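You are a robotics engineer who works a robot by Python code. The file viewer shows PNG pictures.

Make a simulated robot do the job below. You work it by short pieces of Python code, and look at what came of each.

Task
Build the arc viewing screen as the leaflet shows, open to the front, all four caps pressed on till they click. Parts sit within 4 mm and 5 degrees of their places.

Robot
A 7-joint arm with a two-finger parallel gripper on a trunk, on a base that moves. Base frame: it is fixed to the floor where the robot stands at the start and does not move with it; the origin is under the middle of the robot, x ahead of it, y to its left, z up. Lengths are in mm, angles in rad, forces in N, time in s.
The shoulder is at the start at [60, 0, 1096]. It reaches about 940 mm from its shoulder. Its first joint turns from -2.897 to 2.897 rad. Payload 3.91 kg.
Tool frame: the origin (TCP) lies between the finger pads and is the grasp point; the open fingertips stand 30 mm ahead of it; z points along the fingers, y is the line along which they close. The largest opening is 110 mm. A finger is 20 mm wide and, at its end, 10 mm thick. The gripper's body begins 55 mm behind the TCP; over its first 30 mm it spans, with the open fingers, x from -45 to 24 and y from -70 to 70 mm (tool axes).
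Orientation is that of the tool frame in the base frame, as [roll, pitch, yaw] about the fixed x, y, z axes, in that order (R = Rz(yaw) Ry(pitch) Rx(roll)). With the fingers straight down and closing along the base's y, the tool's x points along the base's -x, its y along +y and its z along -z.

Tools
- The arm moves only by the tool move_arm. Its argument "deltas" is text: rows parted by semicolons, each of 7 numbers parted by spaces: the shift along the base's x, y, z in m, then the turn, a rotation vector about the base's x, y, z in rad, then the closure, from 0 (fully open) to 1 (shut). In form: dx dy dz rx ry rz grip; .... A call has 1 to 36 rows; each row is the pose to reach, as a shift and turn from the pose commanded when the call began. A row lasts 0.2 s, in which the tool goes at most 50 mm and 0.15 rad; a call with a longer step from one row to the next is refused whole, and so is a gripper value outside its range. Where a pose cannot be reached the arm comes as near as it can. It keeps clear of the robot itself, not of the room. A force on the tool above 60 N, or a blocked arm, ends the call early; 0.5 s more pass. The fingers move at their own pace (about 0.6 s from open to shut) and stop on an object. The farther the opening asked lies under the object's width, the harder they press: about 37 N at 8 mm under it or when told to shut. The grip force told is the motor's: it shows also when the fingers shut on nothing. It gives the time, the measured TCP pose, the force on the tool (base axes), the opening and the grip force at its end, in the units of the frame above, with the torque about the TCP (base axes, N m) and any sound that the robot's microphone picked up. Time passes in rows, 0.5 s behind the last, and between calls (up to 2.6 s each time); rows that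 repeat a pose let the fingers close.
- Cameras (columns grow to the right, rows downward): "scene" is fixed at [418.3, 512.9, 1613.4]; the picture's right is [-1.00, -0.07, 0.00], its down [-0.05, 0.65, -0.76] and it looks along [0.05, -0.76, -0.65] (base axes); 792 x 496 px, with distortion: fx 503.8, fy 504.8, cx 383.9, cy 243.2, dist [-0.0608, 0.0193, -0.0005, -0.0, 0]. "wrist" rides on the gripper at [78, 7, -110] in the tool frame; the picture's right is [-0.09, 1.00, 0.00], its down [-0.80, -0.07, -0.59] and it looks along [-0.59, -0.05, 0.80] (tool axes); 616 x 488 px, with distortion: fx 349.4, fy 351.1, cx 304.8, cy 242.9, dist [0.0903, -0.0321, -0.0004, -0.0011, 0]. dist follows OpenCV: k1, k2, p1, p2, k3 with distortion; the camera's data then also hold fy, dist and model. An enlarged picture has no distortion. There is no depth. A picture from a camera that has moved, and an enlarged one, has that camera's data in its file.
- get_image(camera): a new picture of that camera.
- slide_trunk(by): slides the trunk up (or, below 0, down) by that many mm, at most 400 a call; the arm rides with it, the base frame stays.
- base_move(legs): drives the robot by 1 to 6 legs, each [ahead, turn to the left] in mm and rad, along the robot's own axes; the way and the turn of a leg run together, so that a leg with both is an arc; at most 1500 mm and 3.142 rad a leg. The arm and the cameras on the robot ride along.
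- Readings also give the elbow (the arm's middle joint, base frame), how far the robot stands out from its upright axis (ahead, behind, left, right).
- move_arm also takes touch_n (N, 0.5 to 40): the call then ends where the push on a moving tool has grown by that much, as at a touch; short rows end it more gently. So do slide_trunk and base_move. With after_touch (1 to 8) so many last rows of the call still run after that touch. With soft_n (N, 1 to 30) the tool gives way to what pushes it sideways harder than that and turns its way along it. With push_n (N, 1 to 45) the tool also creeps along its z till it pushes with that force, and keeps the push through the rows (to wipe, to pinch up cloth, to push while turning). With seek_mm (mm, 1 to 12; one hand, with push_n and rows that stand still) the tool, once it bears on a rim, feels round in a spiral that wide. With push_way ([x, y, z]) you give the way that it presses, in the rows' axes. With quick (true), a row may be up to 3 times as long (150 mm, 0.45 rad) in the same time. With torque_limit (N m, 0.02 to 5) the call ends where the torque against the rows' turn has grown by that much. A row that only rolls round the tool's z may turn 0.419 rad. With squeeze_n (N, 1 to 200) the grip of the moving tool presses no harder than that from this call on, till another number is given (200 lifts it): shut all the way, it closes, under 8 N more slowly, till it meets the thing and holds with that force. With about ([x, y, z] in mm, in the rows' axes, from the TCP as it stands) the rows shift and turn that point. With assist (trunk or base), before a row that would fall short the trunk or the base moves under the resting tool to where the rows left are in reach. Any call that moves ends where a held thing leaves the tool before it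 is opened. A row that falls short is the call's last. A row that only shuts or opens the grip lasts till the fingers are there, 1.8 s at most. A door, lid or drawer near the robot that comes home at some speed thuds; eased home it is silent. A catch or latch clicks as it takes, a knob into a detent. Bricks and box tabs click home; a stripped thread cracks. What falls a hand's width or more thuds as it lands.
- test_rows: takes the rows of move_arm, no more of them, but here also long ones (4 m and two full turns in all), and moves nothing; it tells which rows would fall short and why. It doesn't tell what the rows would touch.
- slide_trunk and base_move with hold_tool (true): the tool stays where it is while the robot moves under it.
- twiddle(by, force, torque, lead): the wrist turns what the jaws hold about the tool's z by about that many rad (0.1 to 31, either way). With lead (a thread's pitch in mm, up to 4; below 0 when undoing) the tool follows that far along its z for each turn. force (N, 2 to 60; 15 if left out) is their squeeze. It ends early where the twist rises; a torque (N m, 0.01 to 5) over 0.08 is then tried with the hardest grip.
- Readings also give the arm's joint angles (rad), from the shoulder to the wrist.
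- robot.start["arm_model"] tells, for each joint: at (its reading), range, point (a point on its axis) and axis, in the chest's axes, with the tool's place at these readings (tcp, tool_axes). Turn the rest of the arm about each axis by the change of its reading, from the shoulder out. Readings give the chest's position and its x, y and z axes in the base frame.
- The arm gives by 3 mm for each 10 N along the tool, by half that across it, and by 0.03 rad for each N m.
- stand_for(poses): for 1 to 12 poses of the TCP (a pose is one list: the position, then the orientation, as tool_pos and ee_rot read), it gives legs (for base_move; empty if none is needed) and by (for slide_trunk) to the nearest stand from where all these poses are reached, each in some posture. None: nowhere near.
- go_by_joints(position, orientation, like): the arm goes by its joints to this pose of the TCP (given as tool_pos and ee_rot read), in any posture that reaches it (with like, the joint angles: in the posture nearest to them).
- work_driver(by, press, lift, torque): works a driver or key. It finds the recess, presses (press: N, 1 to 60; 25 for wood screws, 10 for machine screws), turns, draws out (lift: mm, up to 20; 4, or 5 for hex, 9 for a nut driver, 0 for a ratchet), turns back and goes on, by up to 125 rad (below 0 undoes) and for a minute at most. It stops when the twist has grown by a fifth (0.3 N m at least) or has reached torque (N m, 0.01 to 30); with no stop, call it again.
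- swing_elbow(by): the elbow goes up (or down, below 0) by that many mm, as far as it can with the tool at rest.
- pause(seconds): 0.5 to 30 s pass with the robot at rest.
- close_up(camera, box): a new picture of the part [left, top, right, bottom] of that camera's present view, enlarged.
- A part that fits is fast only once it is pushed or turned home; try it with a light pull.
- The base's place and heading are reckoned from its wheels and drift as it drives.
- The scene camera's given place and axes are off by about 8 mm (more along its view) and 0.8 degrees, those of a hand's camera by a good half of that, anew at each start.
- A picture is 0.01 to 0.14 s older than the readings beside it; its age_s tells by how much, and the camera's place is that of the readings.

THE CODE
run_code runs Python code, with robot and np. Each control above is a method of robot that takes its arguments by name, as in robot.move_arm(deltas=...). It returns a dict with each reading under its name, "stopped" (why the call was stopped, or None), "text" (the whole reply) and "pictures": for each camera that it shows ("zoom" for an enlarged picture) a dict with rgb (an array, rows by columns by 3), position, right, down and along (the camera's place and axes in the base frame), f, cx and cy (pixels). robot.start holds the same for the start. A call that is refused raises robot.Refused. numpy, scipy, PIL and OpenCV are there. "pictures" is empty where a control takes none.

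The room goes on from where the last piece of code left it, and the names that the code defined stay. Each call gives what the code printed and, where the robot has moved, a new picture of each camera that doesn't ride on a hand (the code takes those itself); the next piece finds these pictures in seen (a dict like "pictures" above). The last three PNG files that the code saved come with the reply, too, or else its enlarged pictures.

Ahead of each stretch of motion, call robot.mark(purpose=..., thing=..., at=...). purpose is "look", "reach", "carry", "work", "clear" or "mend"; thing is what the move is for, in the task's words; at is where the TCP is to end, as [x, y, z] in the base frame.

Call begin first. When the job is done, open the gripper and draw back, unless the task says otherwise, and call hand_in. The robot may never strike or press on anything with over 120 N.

Request:
begin()

```text
The code runs in /workdir/runs/start0.
time_s: 0.0
tool_pos: [180.3, -403.6, 1191.8]
ee_rot: [-3.141, 0.0, 3.141]
wrist_force: [0.0, -0.3, 0.3]
torque: [0.01, 0.02, -0.01]
finger_gap: 110.1
grip_force: 0.1
joint angles: [-0.691, -0.548, -1.531, 1.785, -0.555, 1.408, -0.733]
elbow: [-67.5, -154.0, 1423.3]
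trunk travel left (down, up): [-541.0, 69.0]
robot x, y, heading: [1.1, 0.0, -0.001]
stands out: [250.0, 250.0, 258.0, 474.0]
chest position: [-0.0, -0.5, 1096.3]
chest axes: [[1.0, 0.0, 0.0], [0.0, 1.0, 0.0001], [0.0, -0.0001, 1.0]]
at 0 s; pictures: scene
```

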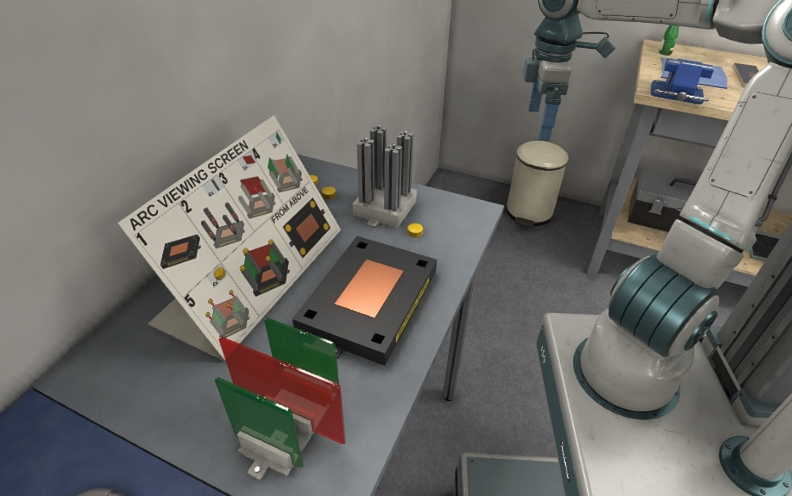

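```python
import cv2, json
from PIL import Image
print({k:v for k,v in robot.start.items() if k!='pictures'})
r=robot.close_up(camera="scene", box=[110,105,350,365])
z=r['pictures']['zoom']; print({k:v for k,v in z.items() if k!='rgb'}, z['rgb'].shape)
r=robot.close_up(camera="scene", box=[290,110,450,250])
r=robot.close_up(camera="scene", box=[200,225,450,490])
```

```text
{'stopped': None, 'text': 'time_s: 0.0\ntool_pos: [180.3, -403.6, 1191.8]\nee_rot: [-3.141, 0.0, 3.141]\nwrist_force: [0.0, -0.3, 0.3]\ntorque: [0.01, 0.02, -0.01]\nfinger_gap: 110.1\ngrip_force: 0.1\njoint angles: [-0.691, -0.548, -1.531, 1.785, -0.555, 1.408, -0.733]\nelbow: [-67.5, -154.0, 1423.3]\ntrunk travel left (down, up): [-541.0, 69.0]\nrobot x, y, heading: [1.1, 0.0, -0.001]\nstands out: [250.0, 250.0, 258.0, 474.0]\nchest position: [-0.0, -0.5, 1096.3]\nchest axes: [[1.0, 0.0, 0.0], [0.0, 1.0, 0.0001], [0.0, -0.0001, 1.0]]', 'time_s': 0.0, 'tool_pos': [180.3, -403.6, 1191.8], 'ee_rot': [-3.141, 0.0, 3.141], 'wrist_force': [0.0, -0.3, 0.3], 'torque': [0.01, 0.02, -0.01], 'finger_gap': 110.1, 'grip_force': 0.1, 'joint angles': [-0.691, -0.548, -1.531, 1.785, -0.555, 1.408, -0.733], 'elbow': [-67.5, -154.0, 1423.3], 'trunk travel left (down, up)': [-541.0, 69.0], 'robot x, y, heading': [1.1, 0.0, -0.001], 'stands out': [250.0, 250.0, 258.0, 474.0], 'chest position': [-0.0, -0.5, 1096.3], 'chest axes': [[1.0, 0.0, 0.0], [0.0, 1.0, 0.0001], [0.0, -0.0001, 1.0]], 'arm_model': {'at': [-0.69098, -0.54716, -1.53083, 1.78477, -0.55467, 1.409, -0.73356], 'range': [[-2.86234, 2.86234], [-1.46608, 2.05949], [-2.56563, 2.56563], [0.03491, 2.56563], [-2.86234, 2.86234], [-2.00713, 2.00713], [-3.00197, 3.00197]], 'point': [[60.0, 0.1, -159.9], [60.0, 0.1, 0.1], [14.3, -37.7, 97.4], [-67.3, -154.2, 325.4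], [5.4, -246.4, 339.1], [179.8, -403.7, 300.7], [179.8, -403.7, 230.7]], 'axis': [[0.0, -0.0001, -1.0], [-0.6372, 0.7707, 0.0], [-0.4009, -0.3315, 0.854], [0.6321, 0.5746, 0.5198], [0.7331, -0.6608, -0.161], [0.6695, 0.7428, 0.0], [0.0001, -0.0001, -1.0]], 'slides': [False, False, False, False, False, False, False], 'tcp': [179.8, -403.7, 95.7], 'tool_axes': [[-1.0, 0.0, -0.0001], [0.0, 1.0, -0.0001], [0.0001, -0.0001, -1.0]]}}
{'position': array([ 418.3,  512.9, 1613.4]), 'right': array([-0.9974, -0.0719,  0.    ]), 'down': array([-0.0467,  0.6487, -0.7596]), 'along': array([ 0.0546, -0.7577, -0.6504]), 'f': 947.6, 'cx': 690.7, 'cy': 264.6, 'age_s': 0.05} (498, 792, 3)
at 0 s; pictures: 002_zoom.png, 003_zoom.png, 004_zoom.png
```

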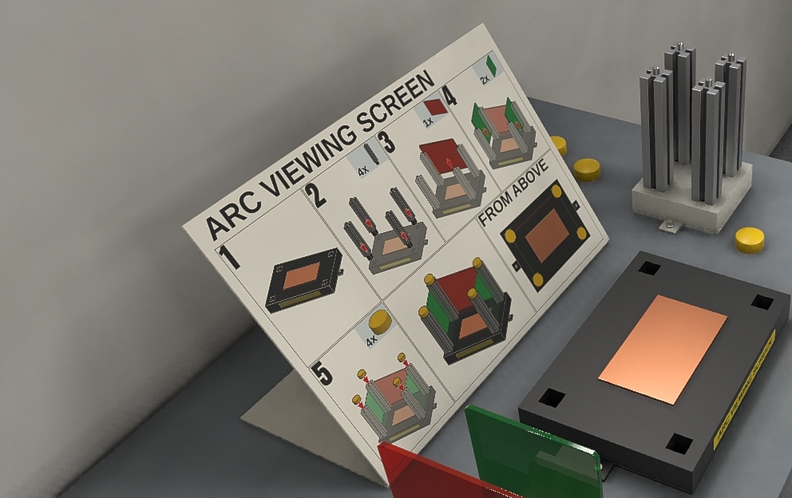

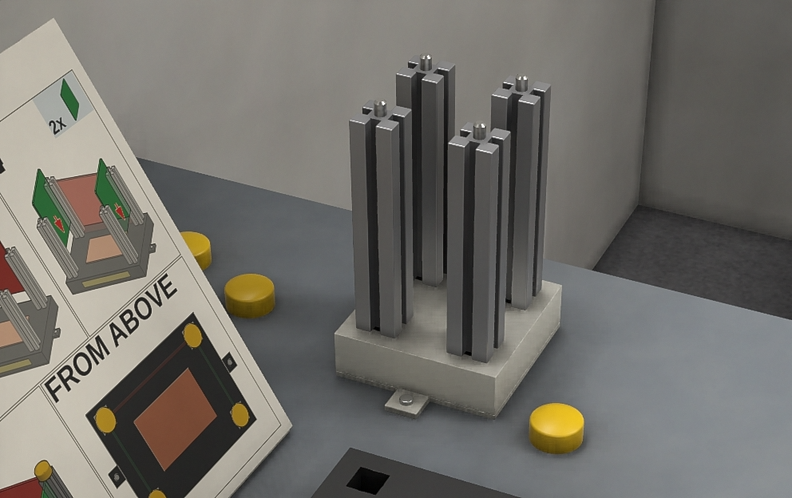

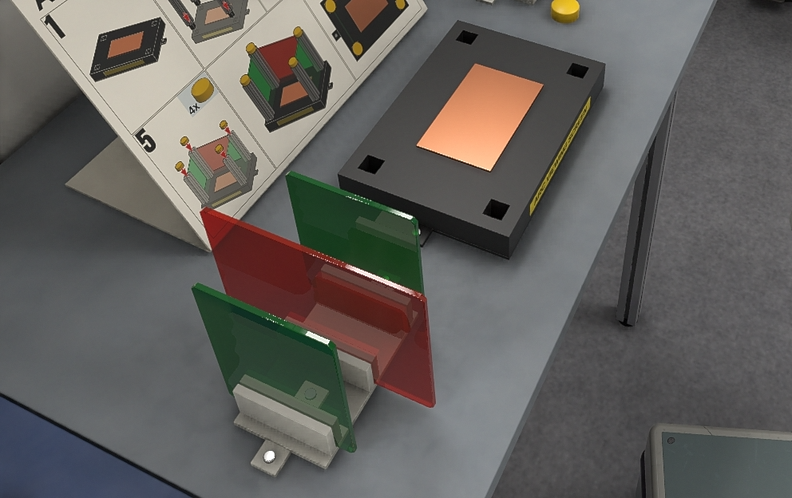

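```python
r=robot.close_up(camera="scene", box=[190,130,320,260])
r=robot.close_up(camera="scene", box=[225,185,345,305])
r=robot.close_up(camera="scene", box=[150,225,280,350])
```

```text
at 0 s; pictures: 005_zoom.png, 006_zoom.png, 007_zoom.png
```

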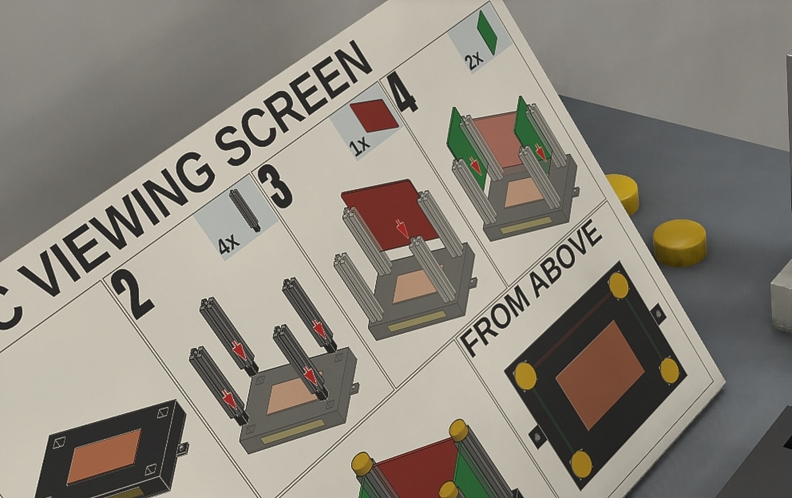

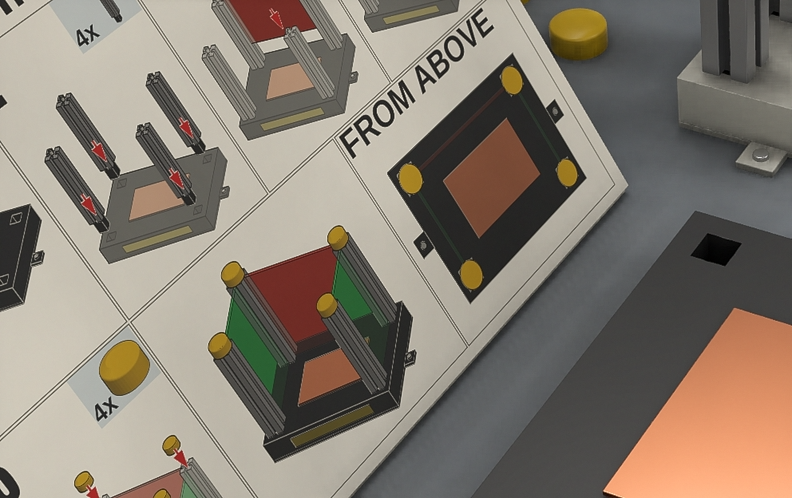

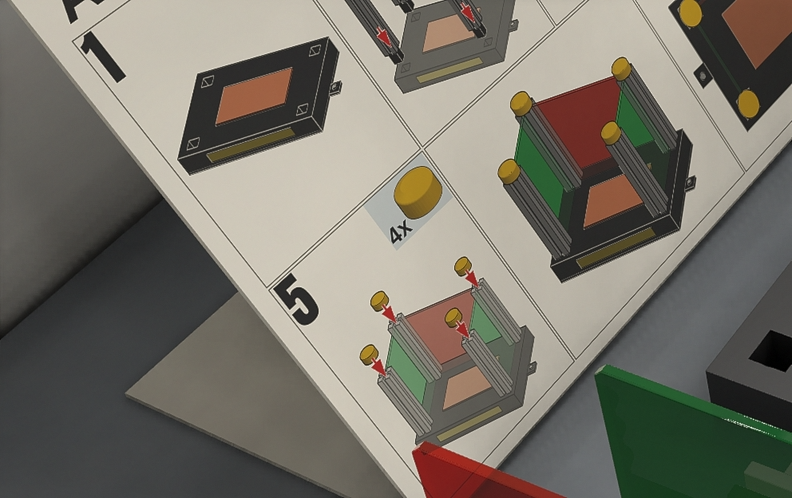

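```python
r=robot.get_image(camera="wrist"); w=r['pictures']['wrist']; print({k:v for k,v in w.items() if k!='rgb'})
Image.fromarray(w['rgb']).save('w0.png')
r=robot.close_up(camera="scene", box=[285,230,445,370]); zb=r['pictures']['zoom']; Image.fromarray(zb['rgb']).save('zb.png')
r=robot.close_up(camera="scene", box=[205,310,355,485]); zp=r['pictures']['zoom']; Image.fromarray(zp['rgb']).save('zp.png')
print({k:v for k,v in robot.start['pictures']['scene'].items() if k!='rgb'})
```

```text
{'position': array([ 102.6, -395.4, 1301.4]), 'right': array([0.0885, 0.9961, 0.0015]), 'down': array([ 0.8022, -0.0722,  0.5927]), 'along': array([ 0.5905, -0.0512, -0.8054]), 'f': 349.4, 'cx': 304.8, 'cy': 242.9, 'fy': 351.1, 'dist': array([ 0.0903, -0.0321, -0.0004, -0.0011,  0.    ]), 'model': 'radial', 'age_s': 0.021}
{'position': array([ 418.3,  512.9, 1613.4]), 'right': array([-0.9974, -0.0719,  0.    ]), 'down': array([-0.0467,  0.6487, -0.7596]), 'along': array([ 0.0546, -0.7577, -0.6504]), 'f': 503.8, 'cx': 383.9, 'cy': 243.2, 'fy': 504.8, 'dist': array([-0.0608,  0.0193, -0.0005, -0.    ,  0.    ]), 'model': 'radial', 'age_s': 0.05}
at 0 s; pictures: w0.png, zb.png, zp.png
```

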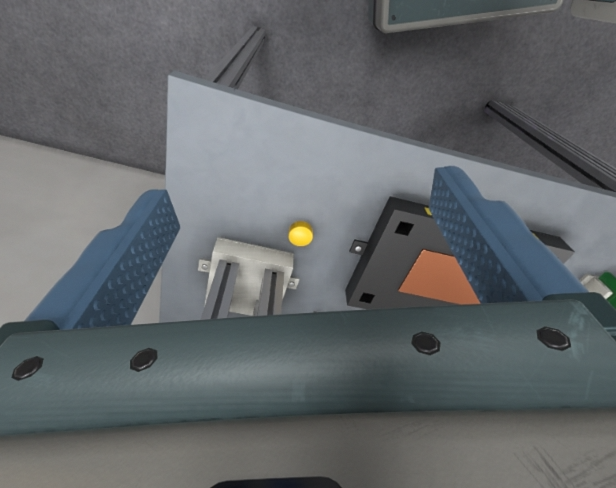

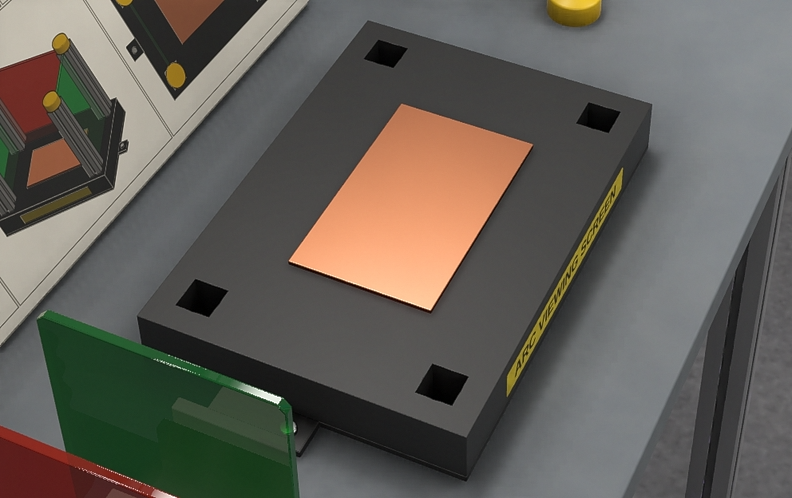

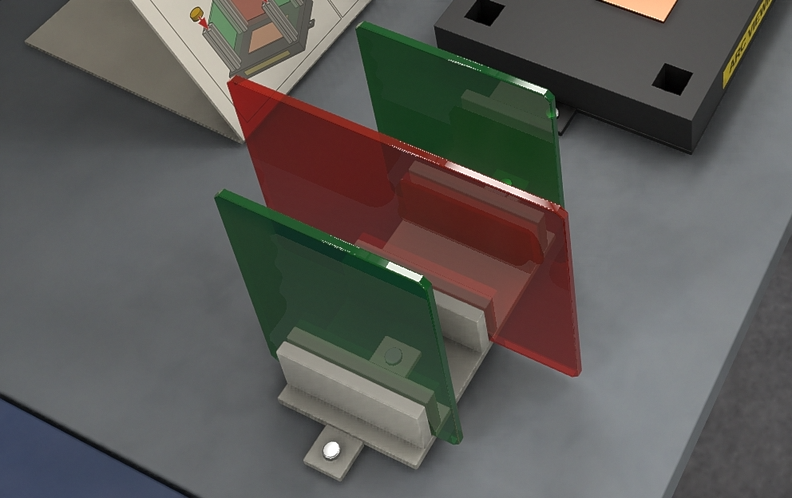

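```python
def ray(c,uv):
    uv=np.array(uv,float)
    fx=c['f']; fy=c.get('fy',fx)
    if c.get('dist') is not None:
        K=np.array([[fx,0,c['cx']],[0,fy,c['cy']],[0,0,1]])
        p=cv2.undistortPoints(uv.reshape(1,1,2),K,np.array(c['dist'],float)).ravel()
    else: p=[(uv[0]-c['cx'])/fx,(uv[1]-c['cy'])/fy]
    d=p[0]*np.array(c['right'])+p[1]*np.array(c['down'])+np.array(c['along'])
    return np.array(c['position'],float), d/np.linalg.norm(d)
def proj(c,P):
    P=np.atleast_2d(np.array(P,float))-np.array(c['position'])
    X=np.c_[P@c['right'],P@c['down'],P@c['along']]
    fx=c['f']; fy=c.get('fy',fx)
    K=np.array([[fx,0,c['cx']],[0,fy,c['cy']],[0,0,1]])
    d=np.array(c['dist'],float) if c.get('dist') is not None else np.zeros(5)
    return cv2.projectPoints(X,np.zeros(3),np.zeros(3),K,d)[0].reshape(-1,2)
def onz(c,uv,z):
    o,d=ray(c,uv); return o+d*(z-o[2])/d[2]
def tri(*obs):
    A=np.zeros((3,3));b=np.zeros(3);R=[]
    for c,uv in obs:
        o,d=ray(c,uv); M=np.eye(3)-np.outer(d,d); A+=M;b+=M@o;R.append((o,M))
    P=np.linalg.solve(A,b)
    return P,[round(float(np.linalg.norm(M@(P-o))),1) for o,M in R]
np.set_printoptions(precision=2,suppress=True,linewidth=150)
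S0=robot.start['pictures']['scene']; w0=w
def zoom(cam,box,name=None):
    z=robot.close_up(camera=cam,box=box)['pictures']['zoom']
    if name: Image.fromarray(z['rgb']).save(name+'.png')
    return z
wz1=zoom('wrist',[330,180,490,320],'wz1')
wz2=zoom('wrist',[180,210,330,330],'wz2')
sz1=zoom('scene',[290,110,450,250],'sz1')
for s,u in [((415,228),(301,235)),((422,262),(404,228)),((362,244),(367,297)),((503,207),(168,75))]:
    print(tri((S0,s),(w0,u)))
```

```text
(array([ 411.73, -428.  ,  858.22]), [0.2, 0.2])
(array([ 393.93, -278.89,  886.02]), [0.2, 0.2])
(array([ 527.56, -328.85,  885.4 ]), [0.1, 0.1])
(array([ 183.11, -568.39,  829.19]), [0.0, 0.0])
at 0 s; pictures: wz1.png, wz2.png, sz1.png
```

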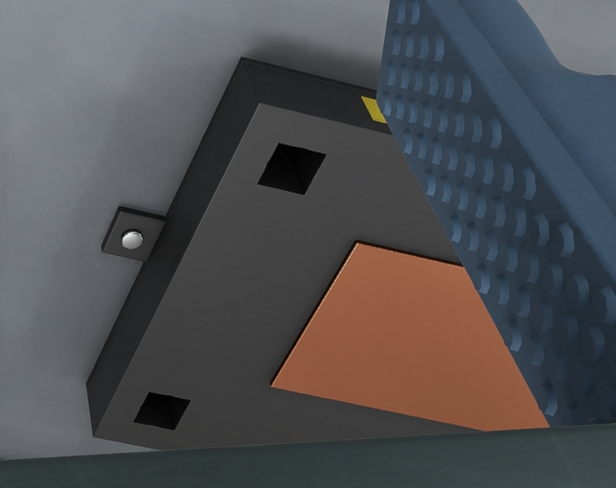

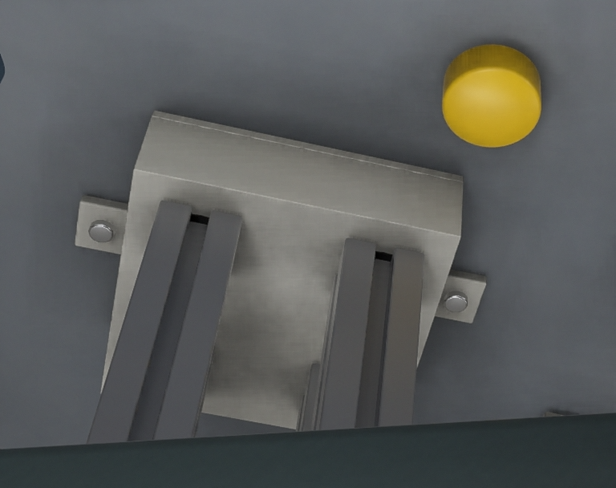

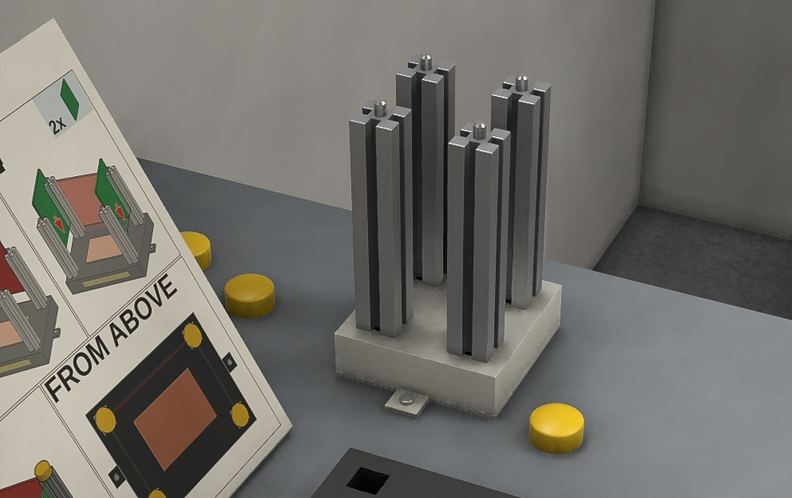

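```python
prs=[('topB',(652,103),(259,103)),('topA',(368,21),(93,436)),('cuB',(533,144),(357,243)),('cuA',(402,104),(272,386)),
('B1',(621,111),(278,143)),('B2',(608,133),(326,154)),('B3',(576,124),(306,195)),('B4',(589,103),(258,184)),
('A1',(408,47),(149,392)),('A2',(394,68),(190,400)),('A3',(363,60),(176,430)),('A4',(378,39),(134,422)),('botB',(648,147),(242,58))]
for n,a,b in prs: print(n,*tri((zb,a),(wz1,b)))
for n,a,b in [('rackTop1',(496,377),(461,236)),('rackTop2',(562,285),(135,169)),('rackbot',(496,417),(463,176)),('screw',(406,398),(456,303)),('cap',(556,420),(492,106)),('post',(487,362),(424,251))]:
    print(n,*tri((sz1,a),(wz2,b)))
H={'A':[(378,39),(408,47),(394,68),(363,60)],'B':[(589,103),(621,111),(608,133),(576,124)],'C':[(194,279),(228,289),(210,317),(176,306)],'D':[(431,364),(468,375),(452,406),(415,394)],'top':[(368,21),(652,103),(467,436),(137,317)]}
for k,v in H.items():
    P=np.array([onz(zb,u,884) for u in v]); print(k,P.mean(0),[round(np.linalg.norm(P[i]-P[i-1]),1) for i in range(4)], [round(np.degrees(np.arctan2(*(P[i]-P[i-1])[1::-1])),1) for i in range(4)])
```

```text
topB [ 362.35 -293.15  883.99] [0.7, 0.7]
topA [ 543.74 -361.04  882.98] [2.0, 2.0]
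cuB [ 432.87 -248.29  887.93] [1.0, 1.0]
cuA [ 513.45 -278.27  887.84] [1.6, 1.6]
B1 [ 381.3  -284.37  884.49] [1.0, 1.0]
B2 [ 388.76 -264.57  884.26] [0.8, 0.8]
B3 [ 408.11 -270.95  884.59] [1.0, 1.0]
B4 [ 400.86 -290.95  884.04] [1.3, 1.3]
A1 [ 515.23 -334.68  884.81] [1.5, 1.5]
A2 [ 522.32 -315.14  884.27] [1.9, 1.9]
A3 [ 542.25 -321.29  884.17] [1.8, 1.8]
A4 [ 534.92 -341.58  884.42] [1.6, 1.6]
botB [ 362.36 -292.7   847.56] [0.7, 0.7]
rackTop1 [ 454.46 -443.71  882.1 ] [2.0, 2.0]
rackTop2 [ 412.86 -560.57  879.36] [2.6, 2.6]
rackbot [ 453.52 -443.92  846.88] [1.4, 1.4]
screw [ 516.35 -453.43  852.84] [1.7, 1.7]
cap [ 412.29 -428.3   858.8 ] [1.1, 1.1]
post [ 461.02 -458.95  882.44] [1.5, 1.5]
A [ 527.46 -326.71  884.  ] [np.float64(22.0), np.float64(20.6), np.float64(21.6), np.float64(20.9)] [np.float64(-109.0), np.float64(162.0), np.float64(71.8), np.float64(-17.0)]
B [ 393.97 -277.18  884.  ] [np.float64(20.6), np.float64(20.2), np.float64(21.3), np.float64(20.2)] [np.float64(-111.1), np.float64(163.4), np.float64(69.1), np.float64(-18.7)]
C [ 605.18 -118.98  884.  ] [np.float64(20.7), np.float64(20.6), np.float64(21.2), np.float64(20.6)] [np.float64(-106.9), np.float64(163.5), np.float64(73.1), np.float64(-17.9)]
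D [471.55 -69.38 884.  ] [np.float64(21.1), np.float64(20.5), np.float64(21.6), np.float64(20.4)] [np.float64(-107.9), np.float64(163.5), np.float64(71.8), np.float64(-17.8)]
top [ 499.36 -197.75  884.  ] [np.float64(271.7), np.float64(191.6), np.float64(271.5), np.float64(192.4)] [np.float64(-110.5), np.float64(160.2), np.float64(69.7), np.float64(-19.7)]
at 0 s; pictures: none, as the robot has not moved
```

```python
sz2=zoom('scene',[335,115,440,180],'sz2')
sz3=zoom('scene',[335,175,440,243],'sz3')
sz4=zoom('scene',[280,150,385,215],'sz4')
```

```text
at 0 s; pictures: sz2.png, sz3.png, sz4.png
```

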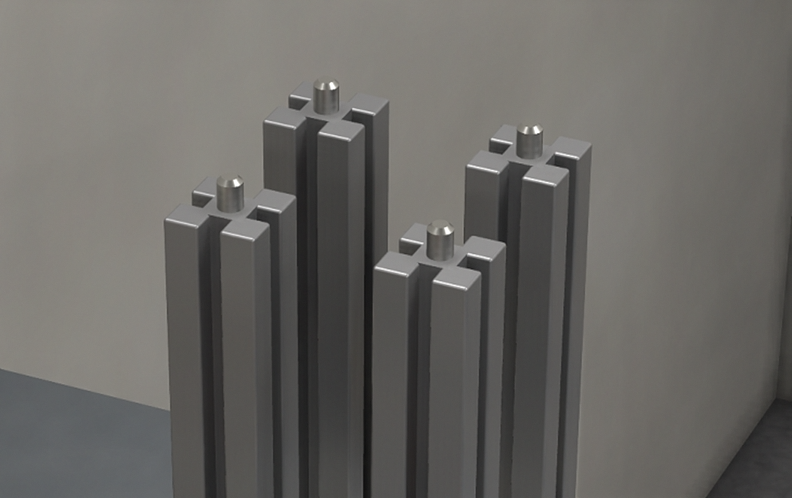

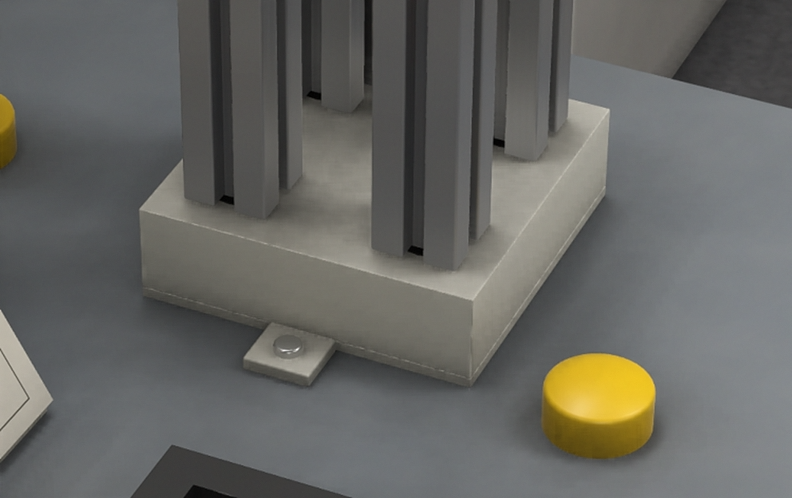

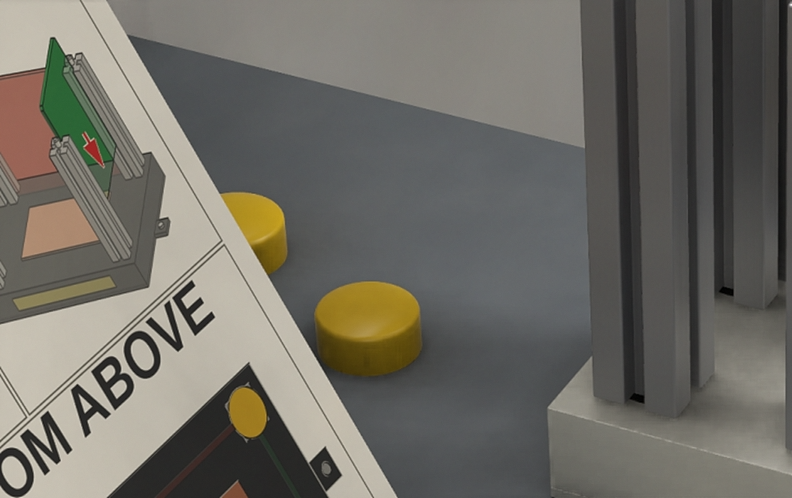

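```python
def height(c,uv,xy):
    o,d=ray(c,uv); t=(np.array(xy[:2])-o[:2])@d[:2]/(d[:2]@d[:2]); return o+t*d
zr=882
b=[onz(sz3,u,zr) for u in [(372,249),(454,270),(490,231)]]; print('post near-left bottoms',b,np.linalg.norm(b[0]-b[1]),np.linalg.norm(b[2]-b[1]))
for u,p in zip([(374,268),(467,290),(506,243)],b): print(height(sz2,u,p))
b=[onz(sz3,u,zr) for u in [(185,199),(265,219),(302,180)]]; print('post far-left bottoms',b)
for u,p in zip([(164,219),(254,239),(296,195)],b): print(height(sz2,u,p))
R=[onz(sz3,u,zr) for u in [(140,209),(472,300),(610,110)]]; print('rack',R,np.linalg.norm(R[0]-R[1]),np.linalg.norm(R[2]-R[1]),np.degrees(np.arctan2(*(R[0]-R[1])[1::-1])),np.degrees(np.arctan2(*(R[1]-R[2])[1::-1])))
print('cap',onz(sz3,(599,388),864),onz(sz3,(543,388),864),onz(sz3,(656,388),864), onz(sz3,(598,458),847),onz(sz3,(599,424),864))
print('cap2',onz(sz4,(368,311),864),onz(sz4,(236,221),864))
print('leaflet bottom',onz(S0,(341,232),847),onz(S0,(224,361),847),onz(S0,(149,323),847))
print('table',onz(S0,(503,207),847),onz(S0,(372,495),847),onz(S0,(33,386),847),onz(S0,(300,156),847))
print('pane rack',[onz(zp,u,850) for u in [(278,400),(416,468),(332,450),(393,356)]])
```

```text
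post near-left bottoms [array([ 488.06, -466.23,  882.  ]), array([ 460.38, -456.68,  882.  ]), array([ 449.6 , -479.03,  882.  ])] 29.27921745136507 24.812778674463637
[ 487.25 -466.29 1044.84]
[ 459.3  -456.73 1044.21]
[ 448.95 -479.05 1047.48]
post far-left bottoms [array([ 552.83, -489.73,  882.  ]), array([ 524.92, -480.36,  882.  ]), array([ 514.49, -503.46,  882.  ])]
[ 552.16 -489.82 1045.27]
[ 524.13 -480.44 1044.95]
[ 513.53 -503.55 1047.29]
rack [array([ 567.25, -482.98,  882.  ]), array([ 453.66, -440.96,  882.  ]), array([ 411.36, -552.58,  882.  ])] 121.11572578440793 119.37447622948359 -20.301351992205735 69.24616560831494
cap [ 411.19 -420.72  864.  ] [ 429.25 -419.42  864.  ] [ 392.8  -422.05  864.  ] [ 410.45 -405.78  847.  ] [ 410.73 -402.37  864.  ]
cap2 [ 639.99 -559.52  864.  ] [ 695.89 -612.07  864.  ]
leaflet bottom [ 588.39 -413.7   847.  ] [753.87 -24.71 847.  ] [ 933.15 -101.97  847.  ]
table [ 188.44 -543.81  847.  ] [458.92 196.43 847.  ] [1083.56   58.81  847.  ] [ 757.11 -754.79  847.  ]
pane rack [array([677.25, 146.59, 850.  ]), array([591.2 , 178.64, 850.  ]), array([639.34, 172.26, 850.  ]), array([618.65, 116.02, 850.  ])]
at 0 s; pictures: none, as the robot has not moved
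```

```python
th=np.radians(-20.3); U=np.array([np.cos(th),np.sin(th),0]); V=np.array([-np.sin(th),np.cos(th),0]); Z=np.array([0,0,1.])
uv=lambda P: np.array([P@U,P@V,P[2]])
for n,P in [('leg R',onz(w0,(262,31),0)),('leg L',onz(w0,(490,106),0)),('legS',onz(S0,(450,399),0)),('tablecorner',onz(w0,(168,76),847)),('tablecornerS',onz(S0,(503,207),847))]: print(n,P,uv(P))
print('platform',tri((S0,(545,314)),(w0,(574,14))))
print('base',tri((S0,(459,456)),(w0,(381,30))))
z=zoom('wrist',[350,0,616,200],'a')
z=zoom('scene',[440,230,792,496],'b')
from scipy.spatial.transform import Rotation as Rot
def Rdown(a): # a: turn about z from the start orientation
    return Rot.from_rotvec([0,0,a])*Rot.from_matrix(np.diag([-1.,1,-1]))
eul=lambda R: list(map(float,R.as_euler('xyz')))
o=eul(Rdown(th))
P=[[509,-563,1020],[509,-563,1100],[696,-612,880],[640,-560,880],[615,150,980],[615,150,1100],[605,-119,1030],[567,-223,1210],[411,-421,880]]
r=robot.stand_for(poses=[p+o for p in P]); print(r['text'])
```

```text
leg R [ 226.26 -538.8     0.  ] [ 399.14 -426.84    0.  ]
leg L [523.46 222.95   0.  ] [413.6  390.71   0.  ]
legS [ 251.41 -516.32    0.  ] [ 414.93 -397.03    0.  ]
tablecorner [ 181.11 -562.23  847.  ] [ 364.92 -464.47  847.  ]
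tablecornerS [ 188.44 -543.81  847.  ] [ 365.4  -444.66  847.  ]
platform (array([ 158.3 , -142.98,  892.25]), [0.1, 0.1])
base (array([ 242.05, -202.67,  189.66]), [7.5, 7.5])
legs: [[0.0, -0.464], [335.4, 0.0], [0.0, 0.464]]
by: -200.0
at 0 s; pictures: scene, a.png, b.png
```

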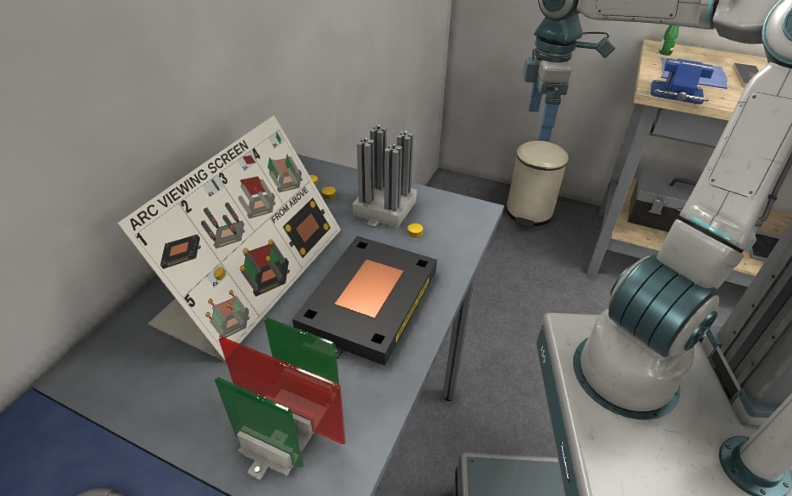

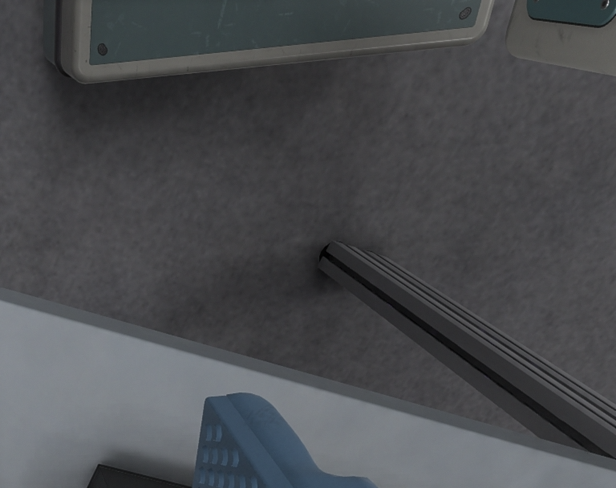

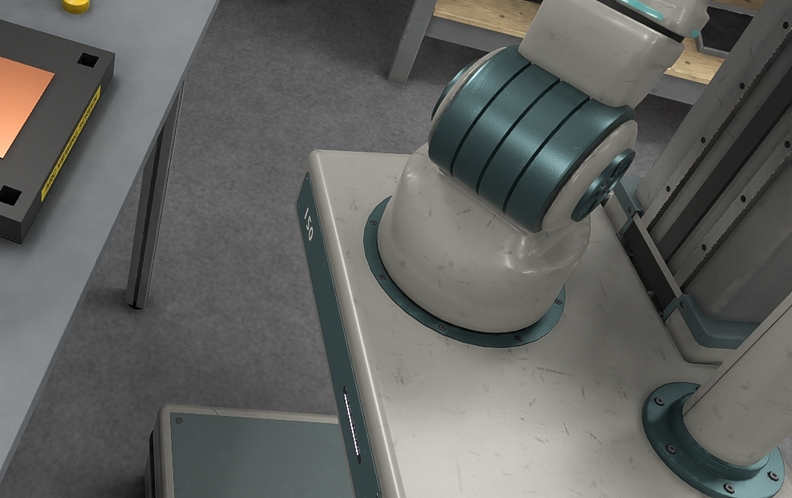

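```python
wf1=zoom('wrist',[100,160,220,260]); wf2=zoom('wrist',[400,140,520,240])
ST0=robot.start
robot.mark(purpose="reach",thing="posts",at=[170,-552,1192])
r=robot.base_move(legs=[[0,-0.965],[180,0.611]])
print(r['text']); last=r
w1=robot.get_image(camera='wrist'); Image.fromarray(w1['pictures']['wrist']['rgb']).save('w1.png'); print(w1['text'])
Image.fromarray(wf1['rgb']).save('wf1.png');Image.fromarray(wf2['rgb']).save('wf2.png')
```

```text
time_s: 4.8
tool_pos: [161.6, -548.2, 1192.4]
ee_rot: [3.141, 0.0, 2.777]
wrist_force: [0.1, 0.1, 0.9]
torque: [-0.01, -0.05, 0.03]
finger_gap: 110.1
grip_force: 0.0
joint angles: [-0.693, -0.548, -1.532, 1.784, -0.555, 1.408, -0.733]
elbow: [19.6, -226.6, 1423.4]
trunk travel left (down, up): [-541.0, 69.0]
robot x, y, heading: [139.1, -104.9, -0.359]
stands out: [255.0, 258.0, 258.0, 474.0]
chest position: [136.2, -106.0, 1096.8]
chest axes: [[0.9343, -0.3566, -0.0001], [0.3566, 0.9343, 0.0001], [0.0001, -0.0001, 1.0]]
taken
at 5 s; pictures: scene, w1.png, wf1.png, wf2.png
```

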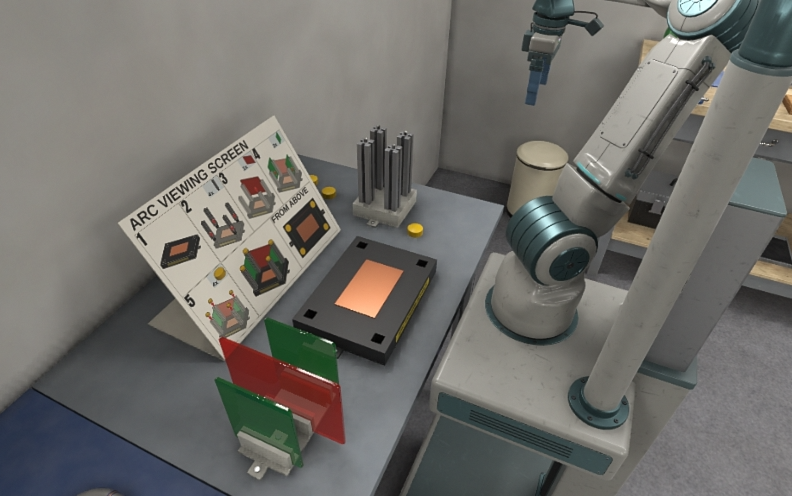

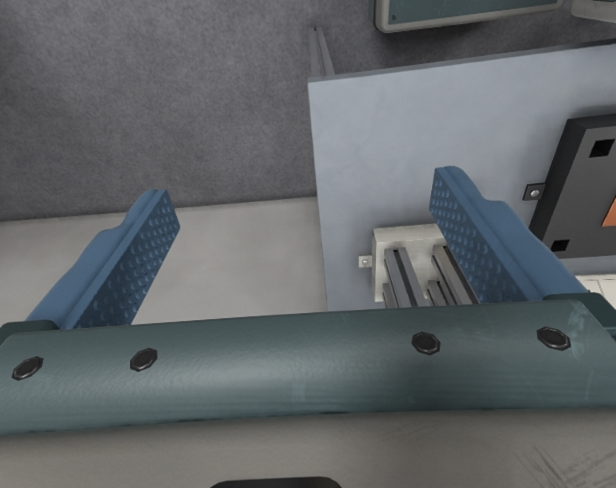

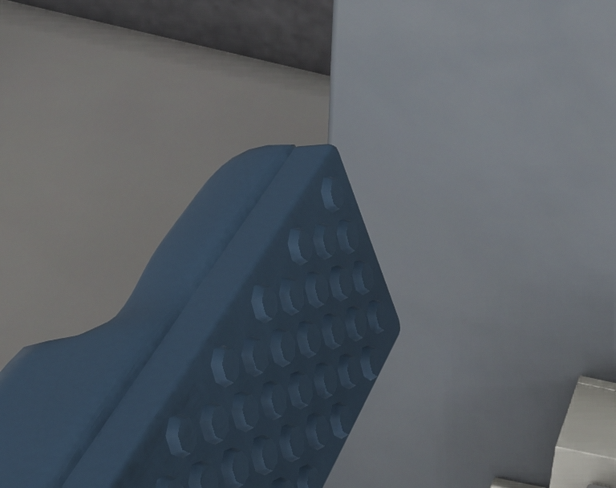

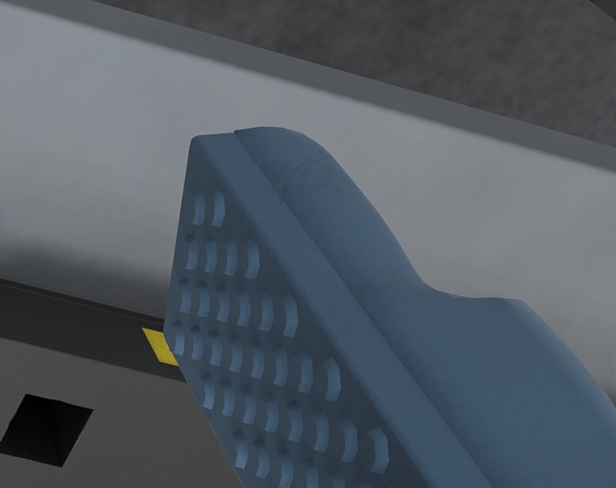

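```python
def TR(r): return np.array(r['tool_pos'],float), Rot.from_euler('xyz',r['ee_rot'])
p0,R0=TR(ST0)
tips=np.array([[10,-55,30],[-10,-55,30],[10,55,30],[-10,55,30]])
print(proj(wf1,p0+R0.apply(tips[:2])),proj(wf2,p0+R0.apply(tips[2:])))
W1=w1['pictures']['wrist']
for rr,c in [(ST0,w0),(last,W1)]:
    p,R=TR(rr); print(R.inv().apply(c['position']-p), np.round(R.inv().apply(np.array([c['right'],c['down'],c['along']])),4).tolist())
print(w1.keys())
w1a=zoom('wrist',[496,110,616,270],'w1a'); w1b=zoom('wrist',[345,215,485,315],'w1b')
```

```text
[[373.08 138.55]
 [436.05 322.95]] [[159.67 133.86]
 [134.35 332.41]]
[  77.7     8.09 -109.6 ] [[-0.0879, 0.9962, -0.0021], [-0.8022, -0.0721, -0.5927], [-0.5905, -0.0504, 0.8054]]
[  78.14    7.92 -110.1 ] [[-0.0874, 0.9962, 0.0013], [-0.8002, -0.0695, -0.5957], [-0.5934, -0.0532, 0.8033]]
dict_keys(['stopped', 'text', 'taken', 'pictures'])
at 5 s; pictures: w1a.png, w1b.png
```

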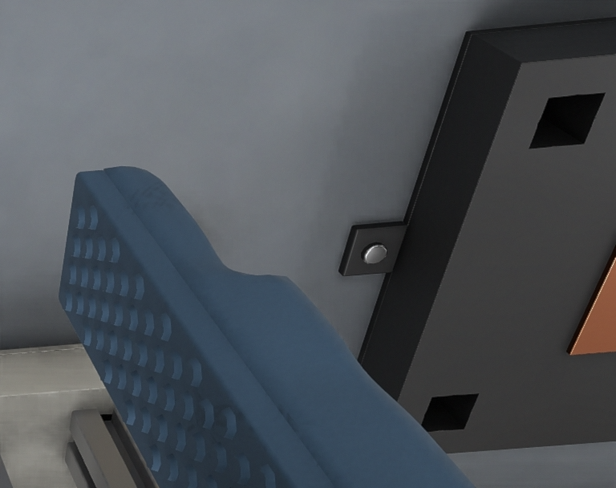

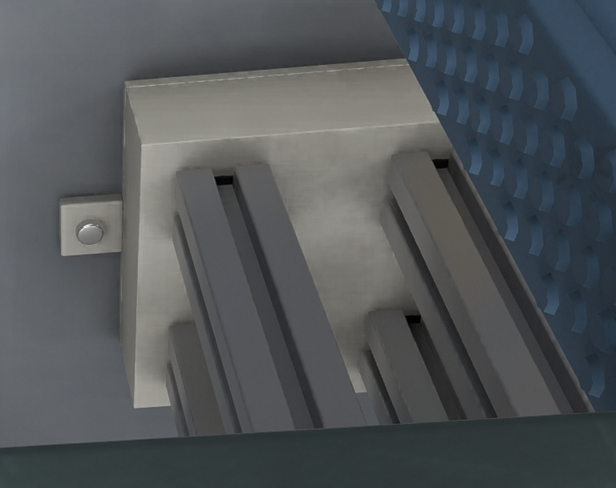

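```python
from scipy.spatial.transform import Slerp
def XYZ(u,v,z): return U*u+V*v+Z*z
class C: pass
C.p,C.R=TR(last); C.g=0.0
G=lambda mm: float(np.clip(1-mm/110.,0,1))
def rows_text(rows): return "; ".join(" ".join(f"{x:.6f}" for x in r) for r in rows)
def mkrow(p,R,g): return list((np.array(p)-C.p)/1000)+list((R*C.R.inv()).as_rotvec())+[g]
def blend(pts,rad):
    pts=[np.array(p,float) for p in pts]; out=[pts[0]]
    for i in range(1,len(pts)-1):
        a,b,c=pts[i-1],pts[i],pts[i+1]; la,lc=np.linalg.norm(a-b),np.linalg.norm(c-b)
        ra=min(rad,la*(0.5 if i>1 else 0.9)); rc=min(rad,lc*(0.5 if i<len(pts)-2 else 0.9))
        s=b+(a-b)/la*ra; e=b+(c-b)/lc*rc
        for t in np.linspace(0,1,12): out.append((1-t)**2*s+2*t*(1-t)*b+t*t*e)
    out.append(pts[-1]); return np.array(out)
def plan(pts,R=None,g=None,step=42,rad=30,rspan=(0,1),gspan=(0,1),n=None):
    R=C.R if R is None else R; g=C.g if g is None else g
    P=blend([C.p]+list(pts),rad); s=np.r_[0,np.cumsum(np.linalg.norm(np.diff(P,axis=0),axis=1))]; L=s[-1]
    sl=Slerp([0,1],Rot.concatenate([C.R,R]))
    N=n or max(2,int(np.ceil(np.sqrt(L)/2.5)))
    while True:
        t=np.linspace(0,1,N+1); a=0.3
        f=np.where(t<a,t*t/(2*a*(1-a)),np.where(t>1-a,1-(1-t)**2/(2*a*(1-a)),(t-a/2)/(1-a)))
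        Q=np.c_[[np.interp(f*L,s,P[:,k]) for k in range(3)]].T if L>1e-6 else np.repeat(P[:1],N+1,0)
        fr=np.clip((f-rspan[0])/(rspan[1]-rspan[0]),0,1); fg=np.clip((f-gspan[0])/(gspan[1]-gspan[0]),0,1)
        Rs=sl(fr)
        if np.linalg.norm(np.diff(Q,axis=0),axis=1).max()<=step and (Rs[1:]*Rs[:-1].inv()).magnitude().max()<=0.14: break
        N+=1
    return [mkrow(Q[i],Rs[i],C.g+(g-C.g)*fg[i]) for i in range(1,N+1)],Q[-1],R,g
LOG=[]
def show(r):
    p,R=TR(r); e=(R*Rdown(th).inv()).as_rotvec()
    print('t',r['time_s'],'uvz',uv(p),'cmd',uv(C.p),'rot(deg,uvz)',np.degrees(uv(e)),'F',uv(np.array(r['wrist_force'])),'T',uv(np.array(r['torque'])),'gap',r['finger_gap'],'gf',r['grip_force'],'stopped',r['stopped'])
    known=('time_s','tool_pos','ee_rot','wrist_force','torque','finger_gap','grip_force','elbow','trunk travel','robot x','stands out','chest ')
    for l in r['text'].split('\n'):
        if not l.startswith(known): print('   ',l)
def send(rows,p,R,g,**kw):
    global last
    r=robot.move_arm(deltas=rows_text(rows),**kw); last=r; LOG.append(r)
    C.p,C.R,C.g=np.array(p,float),R,g
    show(r)
    if r['stopped'] or 'push_n' in kw or 'soft_n' in kw: C.p=TR(r)[0]
    return r
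def go(pts,R=None,g=None,kw={},**k):
    rows,p,R,g=plan(pts,R,g,**k); return send(rows,p,R,g,**kw)
def test(pts,R=None,g=None,**k):
    rows,p,R,g=plan(pts,R,g,**k); print(len(rows),robot.test_rows(deltas=rows_text(rows))['text'])
def grip(g,**kw): return send([mkrow(C.p,C.R,g)],C.p,C.R,g,**kw)
def mark(purpose,thing,at): robot.mark(purpose=purpose,thing=thing,at=[round(float(x),1) for x in at])
def wrist(name=None):
    c=robot.get_image(camera='wrist')['pictures']['wrist']; c['r']=last
    if name: Image.fromarray(c['rgb']).save(name+'.png')
    return c
_zoom=zoom
def zoom(cam,box,name=None):
    z=_zoom(cam,[int(round(b)) for b in box],name); z['r']=last; return z
RD=Rdown(th)
print(uv(C.p), uv(onz(w1a,(567,121),884)), uv(onz(w1b,(142,144),882)), uv(onz(wz2,(135,169),882)),uv(onz(wz1,(292,169),884)))
test([XYZ(603,-281,1110)],RD,G(48))
test([XYZ(603,-281,1110),XYZ(866,-331,1100),XYZ(866,-331,880)],RD,G(48))
```

```text
[ 341.75 -458.09 1192.4 ] [ 467.82 -112.66  884.  ] [ 583.94 -373.46  882.  ] [ 582.8  -382.92  882.  ] [ 467.8  -123.27  884.  ]
12 every row is in reach
28 every row is in reach
at 5 s; pictures: scene
```

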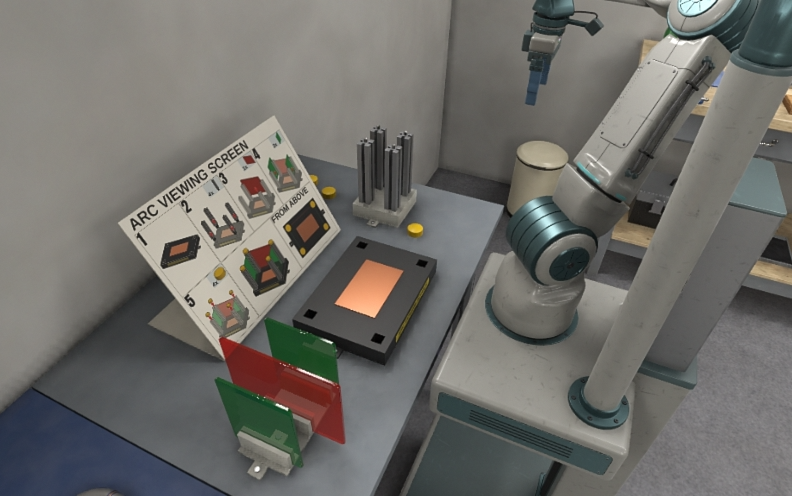

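```python
t=XYZ(603,-275,1115); mark('reach','post',t)
r=go([t],RD,G(50))
w2=wrist('w2')
```

```text
t 7.7 uvz [ 602.22 -275.59 1114.7 ] cmd [ 603. -275. 1115.] rot(deg,uvz) [-0.09  0.06 -0.02] F [ 0.22 -0.02  0.3 ] T [0.02 0.01 0.  ] gap 51.3 gf 0.0 stopped None
    joint angles: [-1.625, -0.496, -1.847, 1.878, -0.522, 1.173, -0.045]
    joints allow a turn about the tool's z of: [3.316, -3.491]
at 8 s; pictures: scene, w2.png
```

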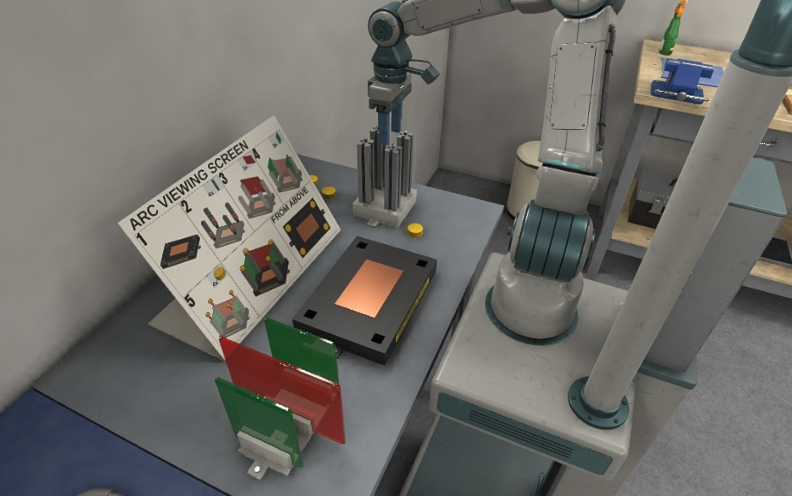

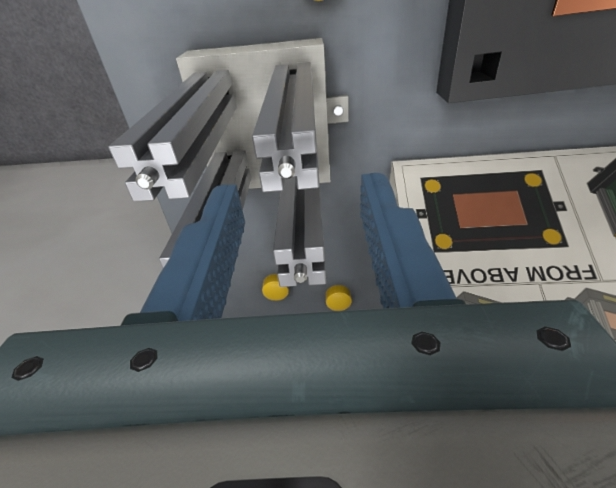

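```python
print(uv(onz(w2,(275,289),864)),uv(onz(w2,(339,299),864)))
w2a=zoom('wrist',[215,120,405,295],'w2a'); w2b=zoom('wrist',[100,25,360,210],'w2b'); w2c=zoom('wrist',[430,0,590,120],'w2c')
s2=zoom('scene',[335,95,440,180])
```

```text
[ 864.5  -341.12  864.  ] [ 892.14 -251.83  864.  ]
at 8 s; pictures: w2a.png, w2b.png, w2c.png
```

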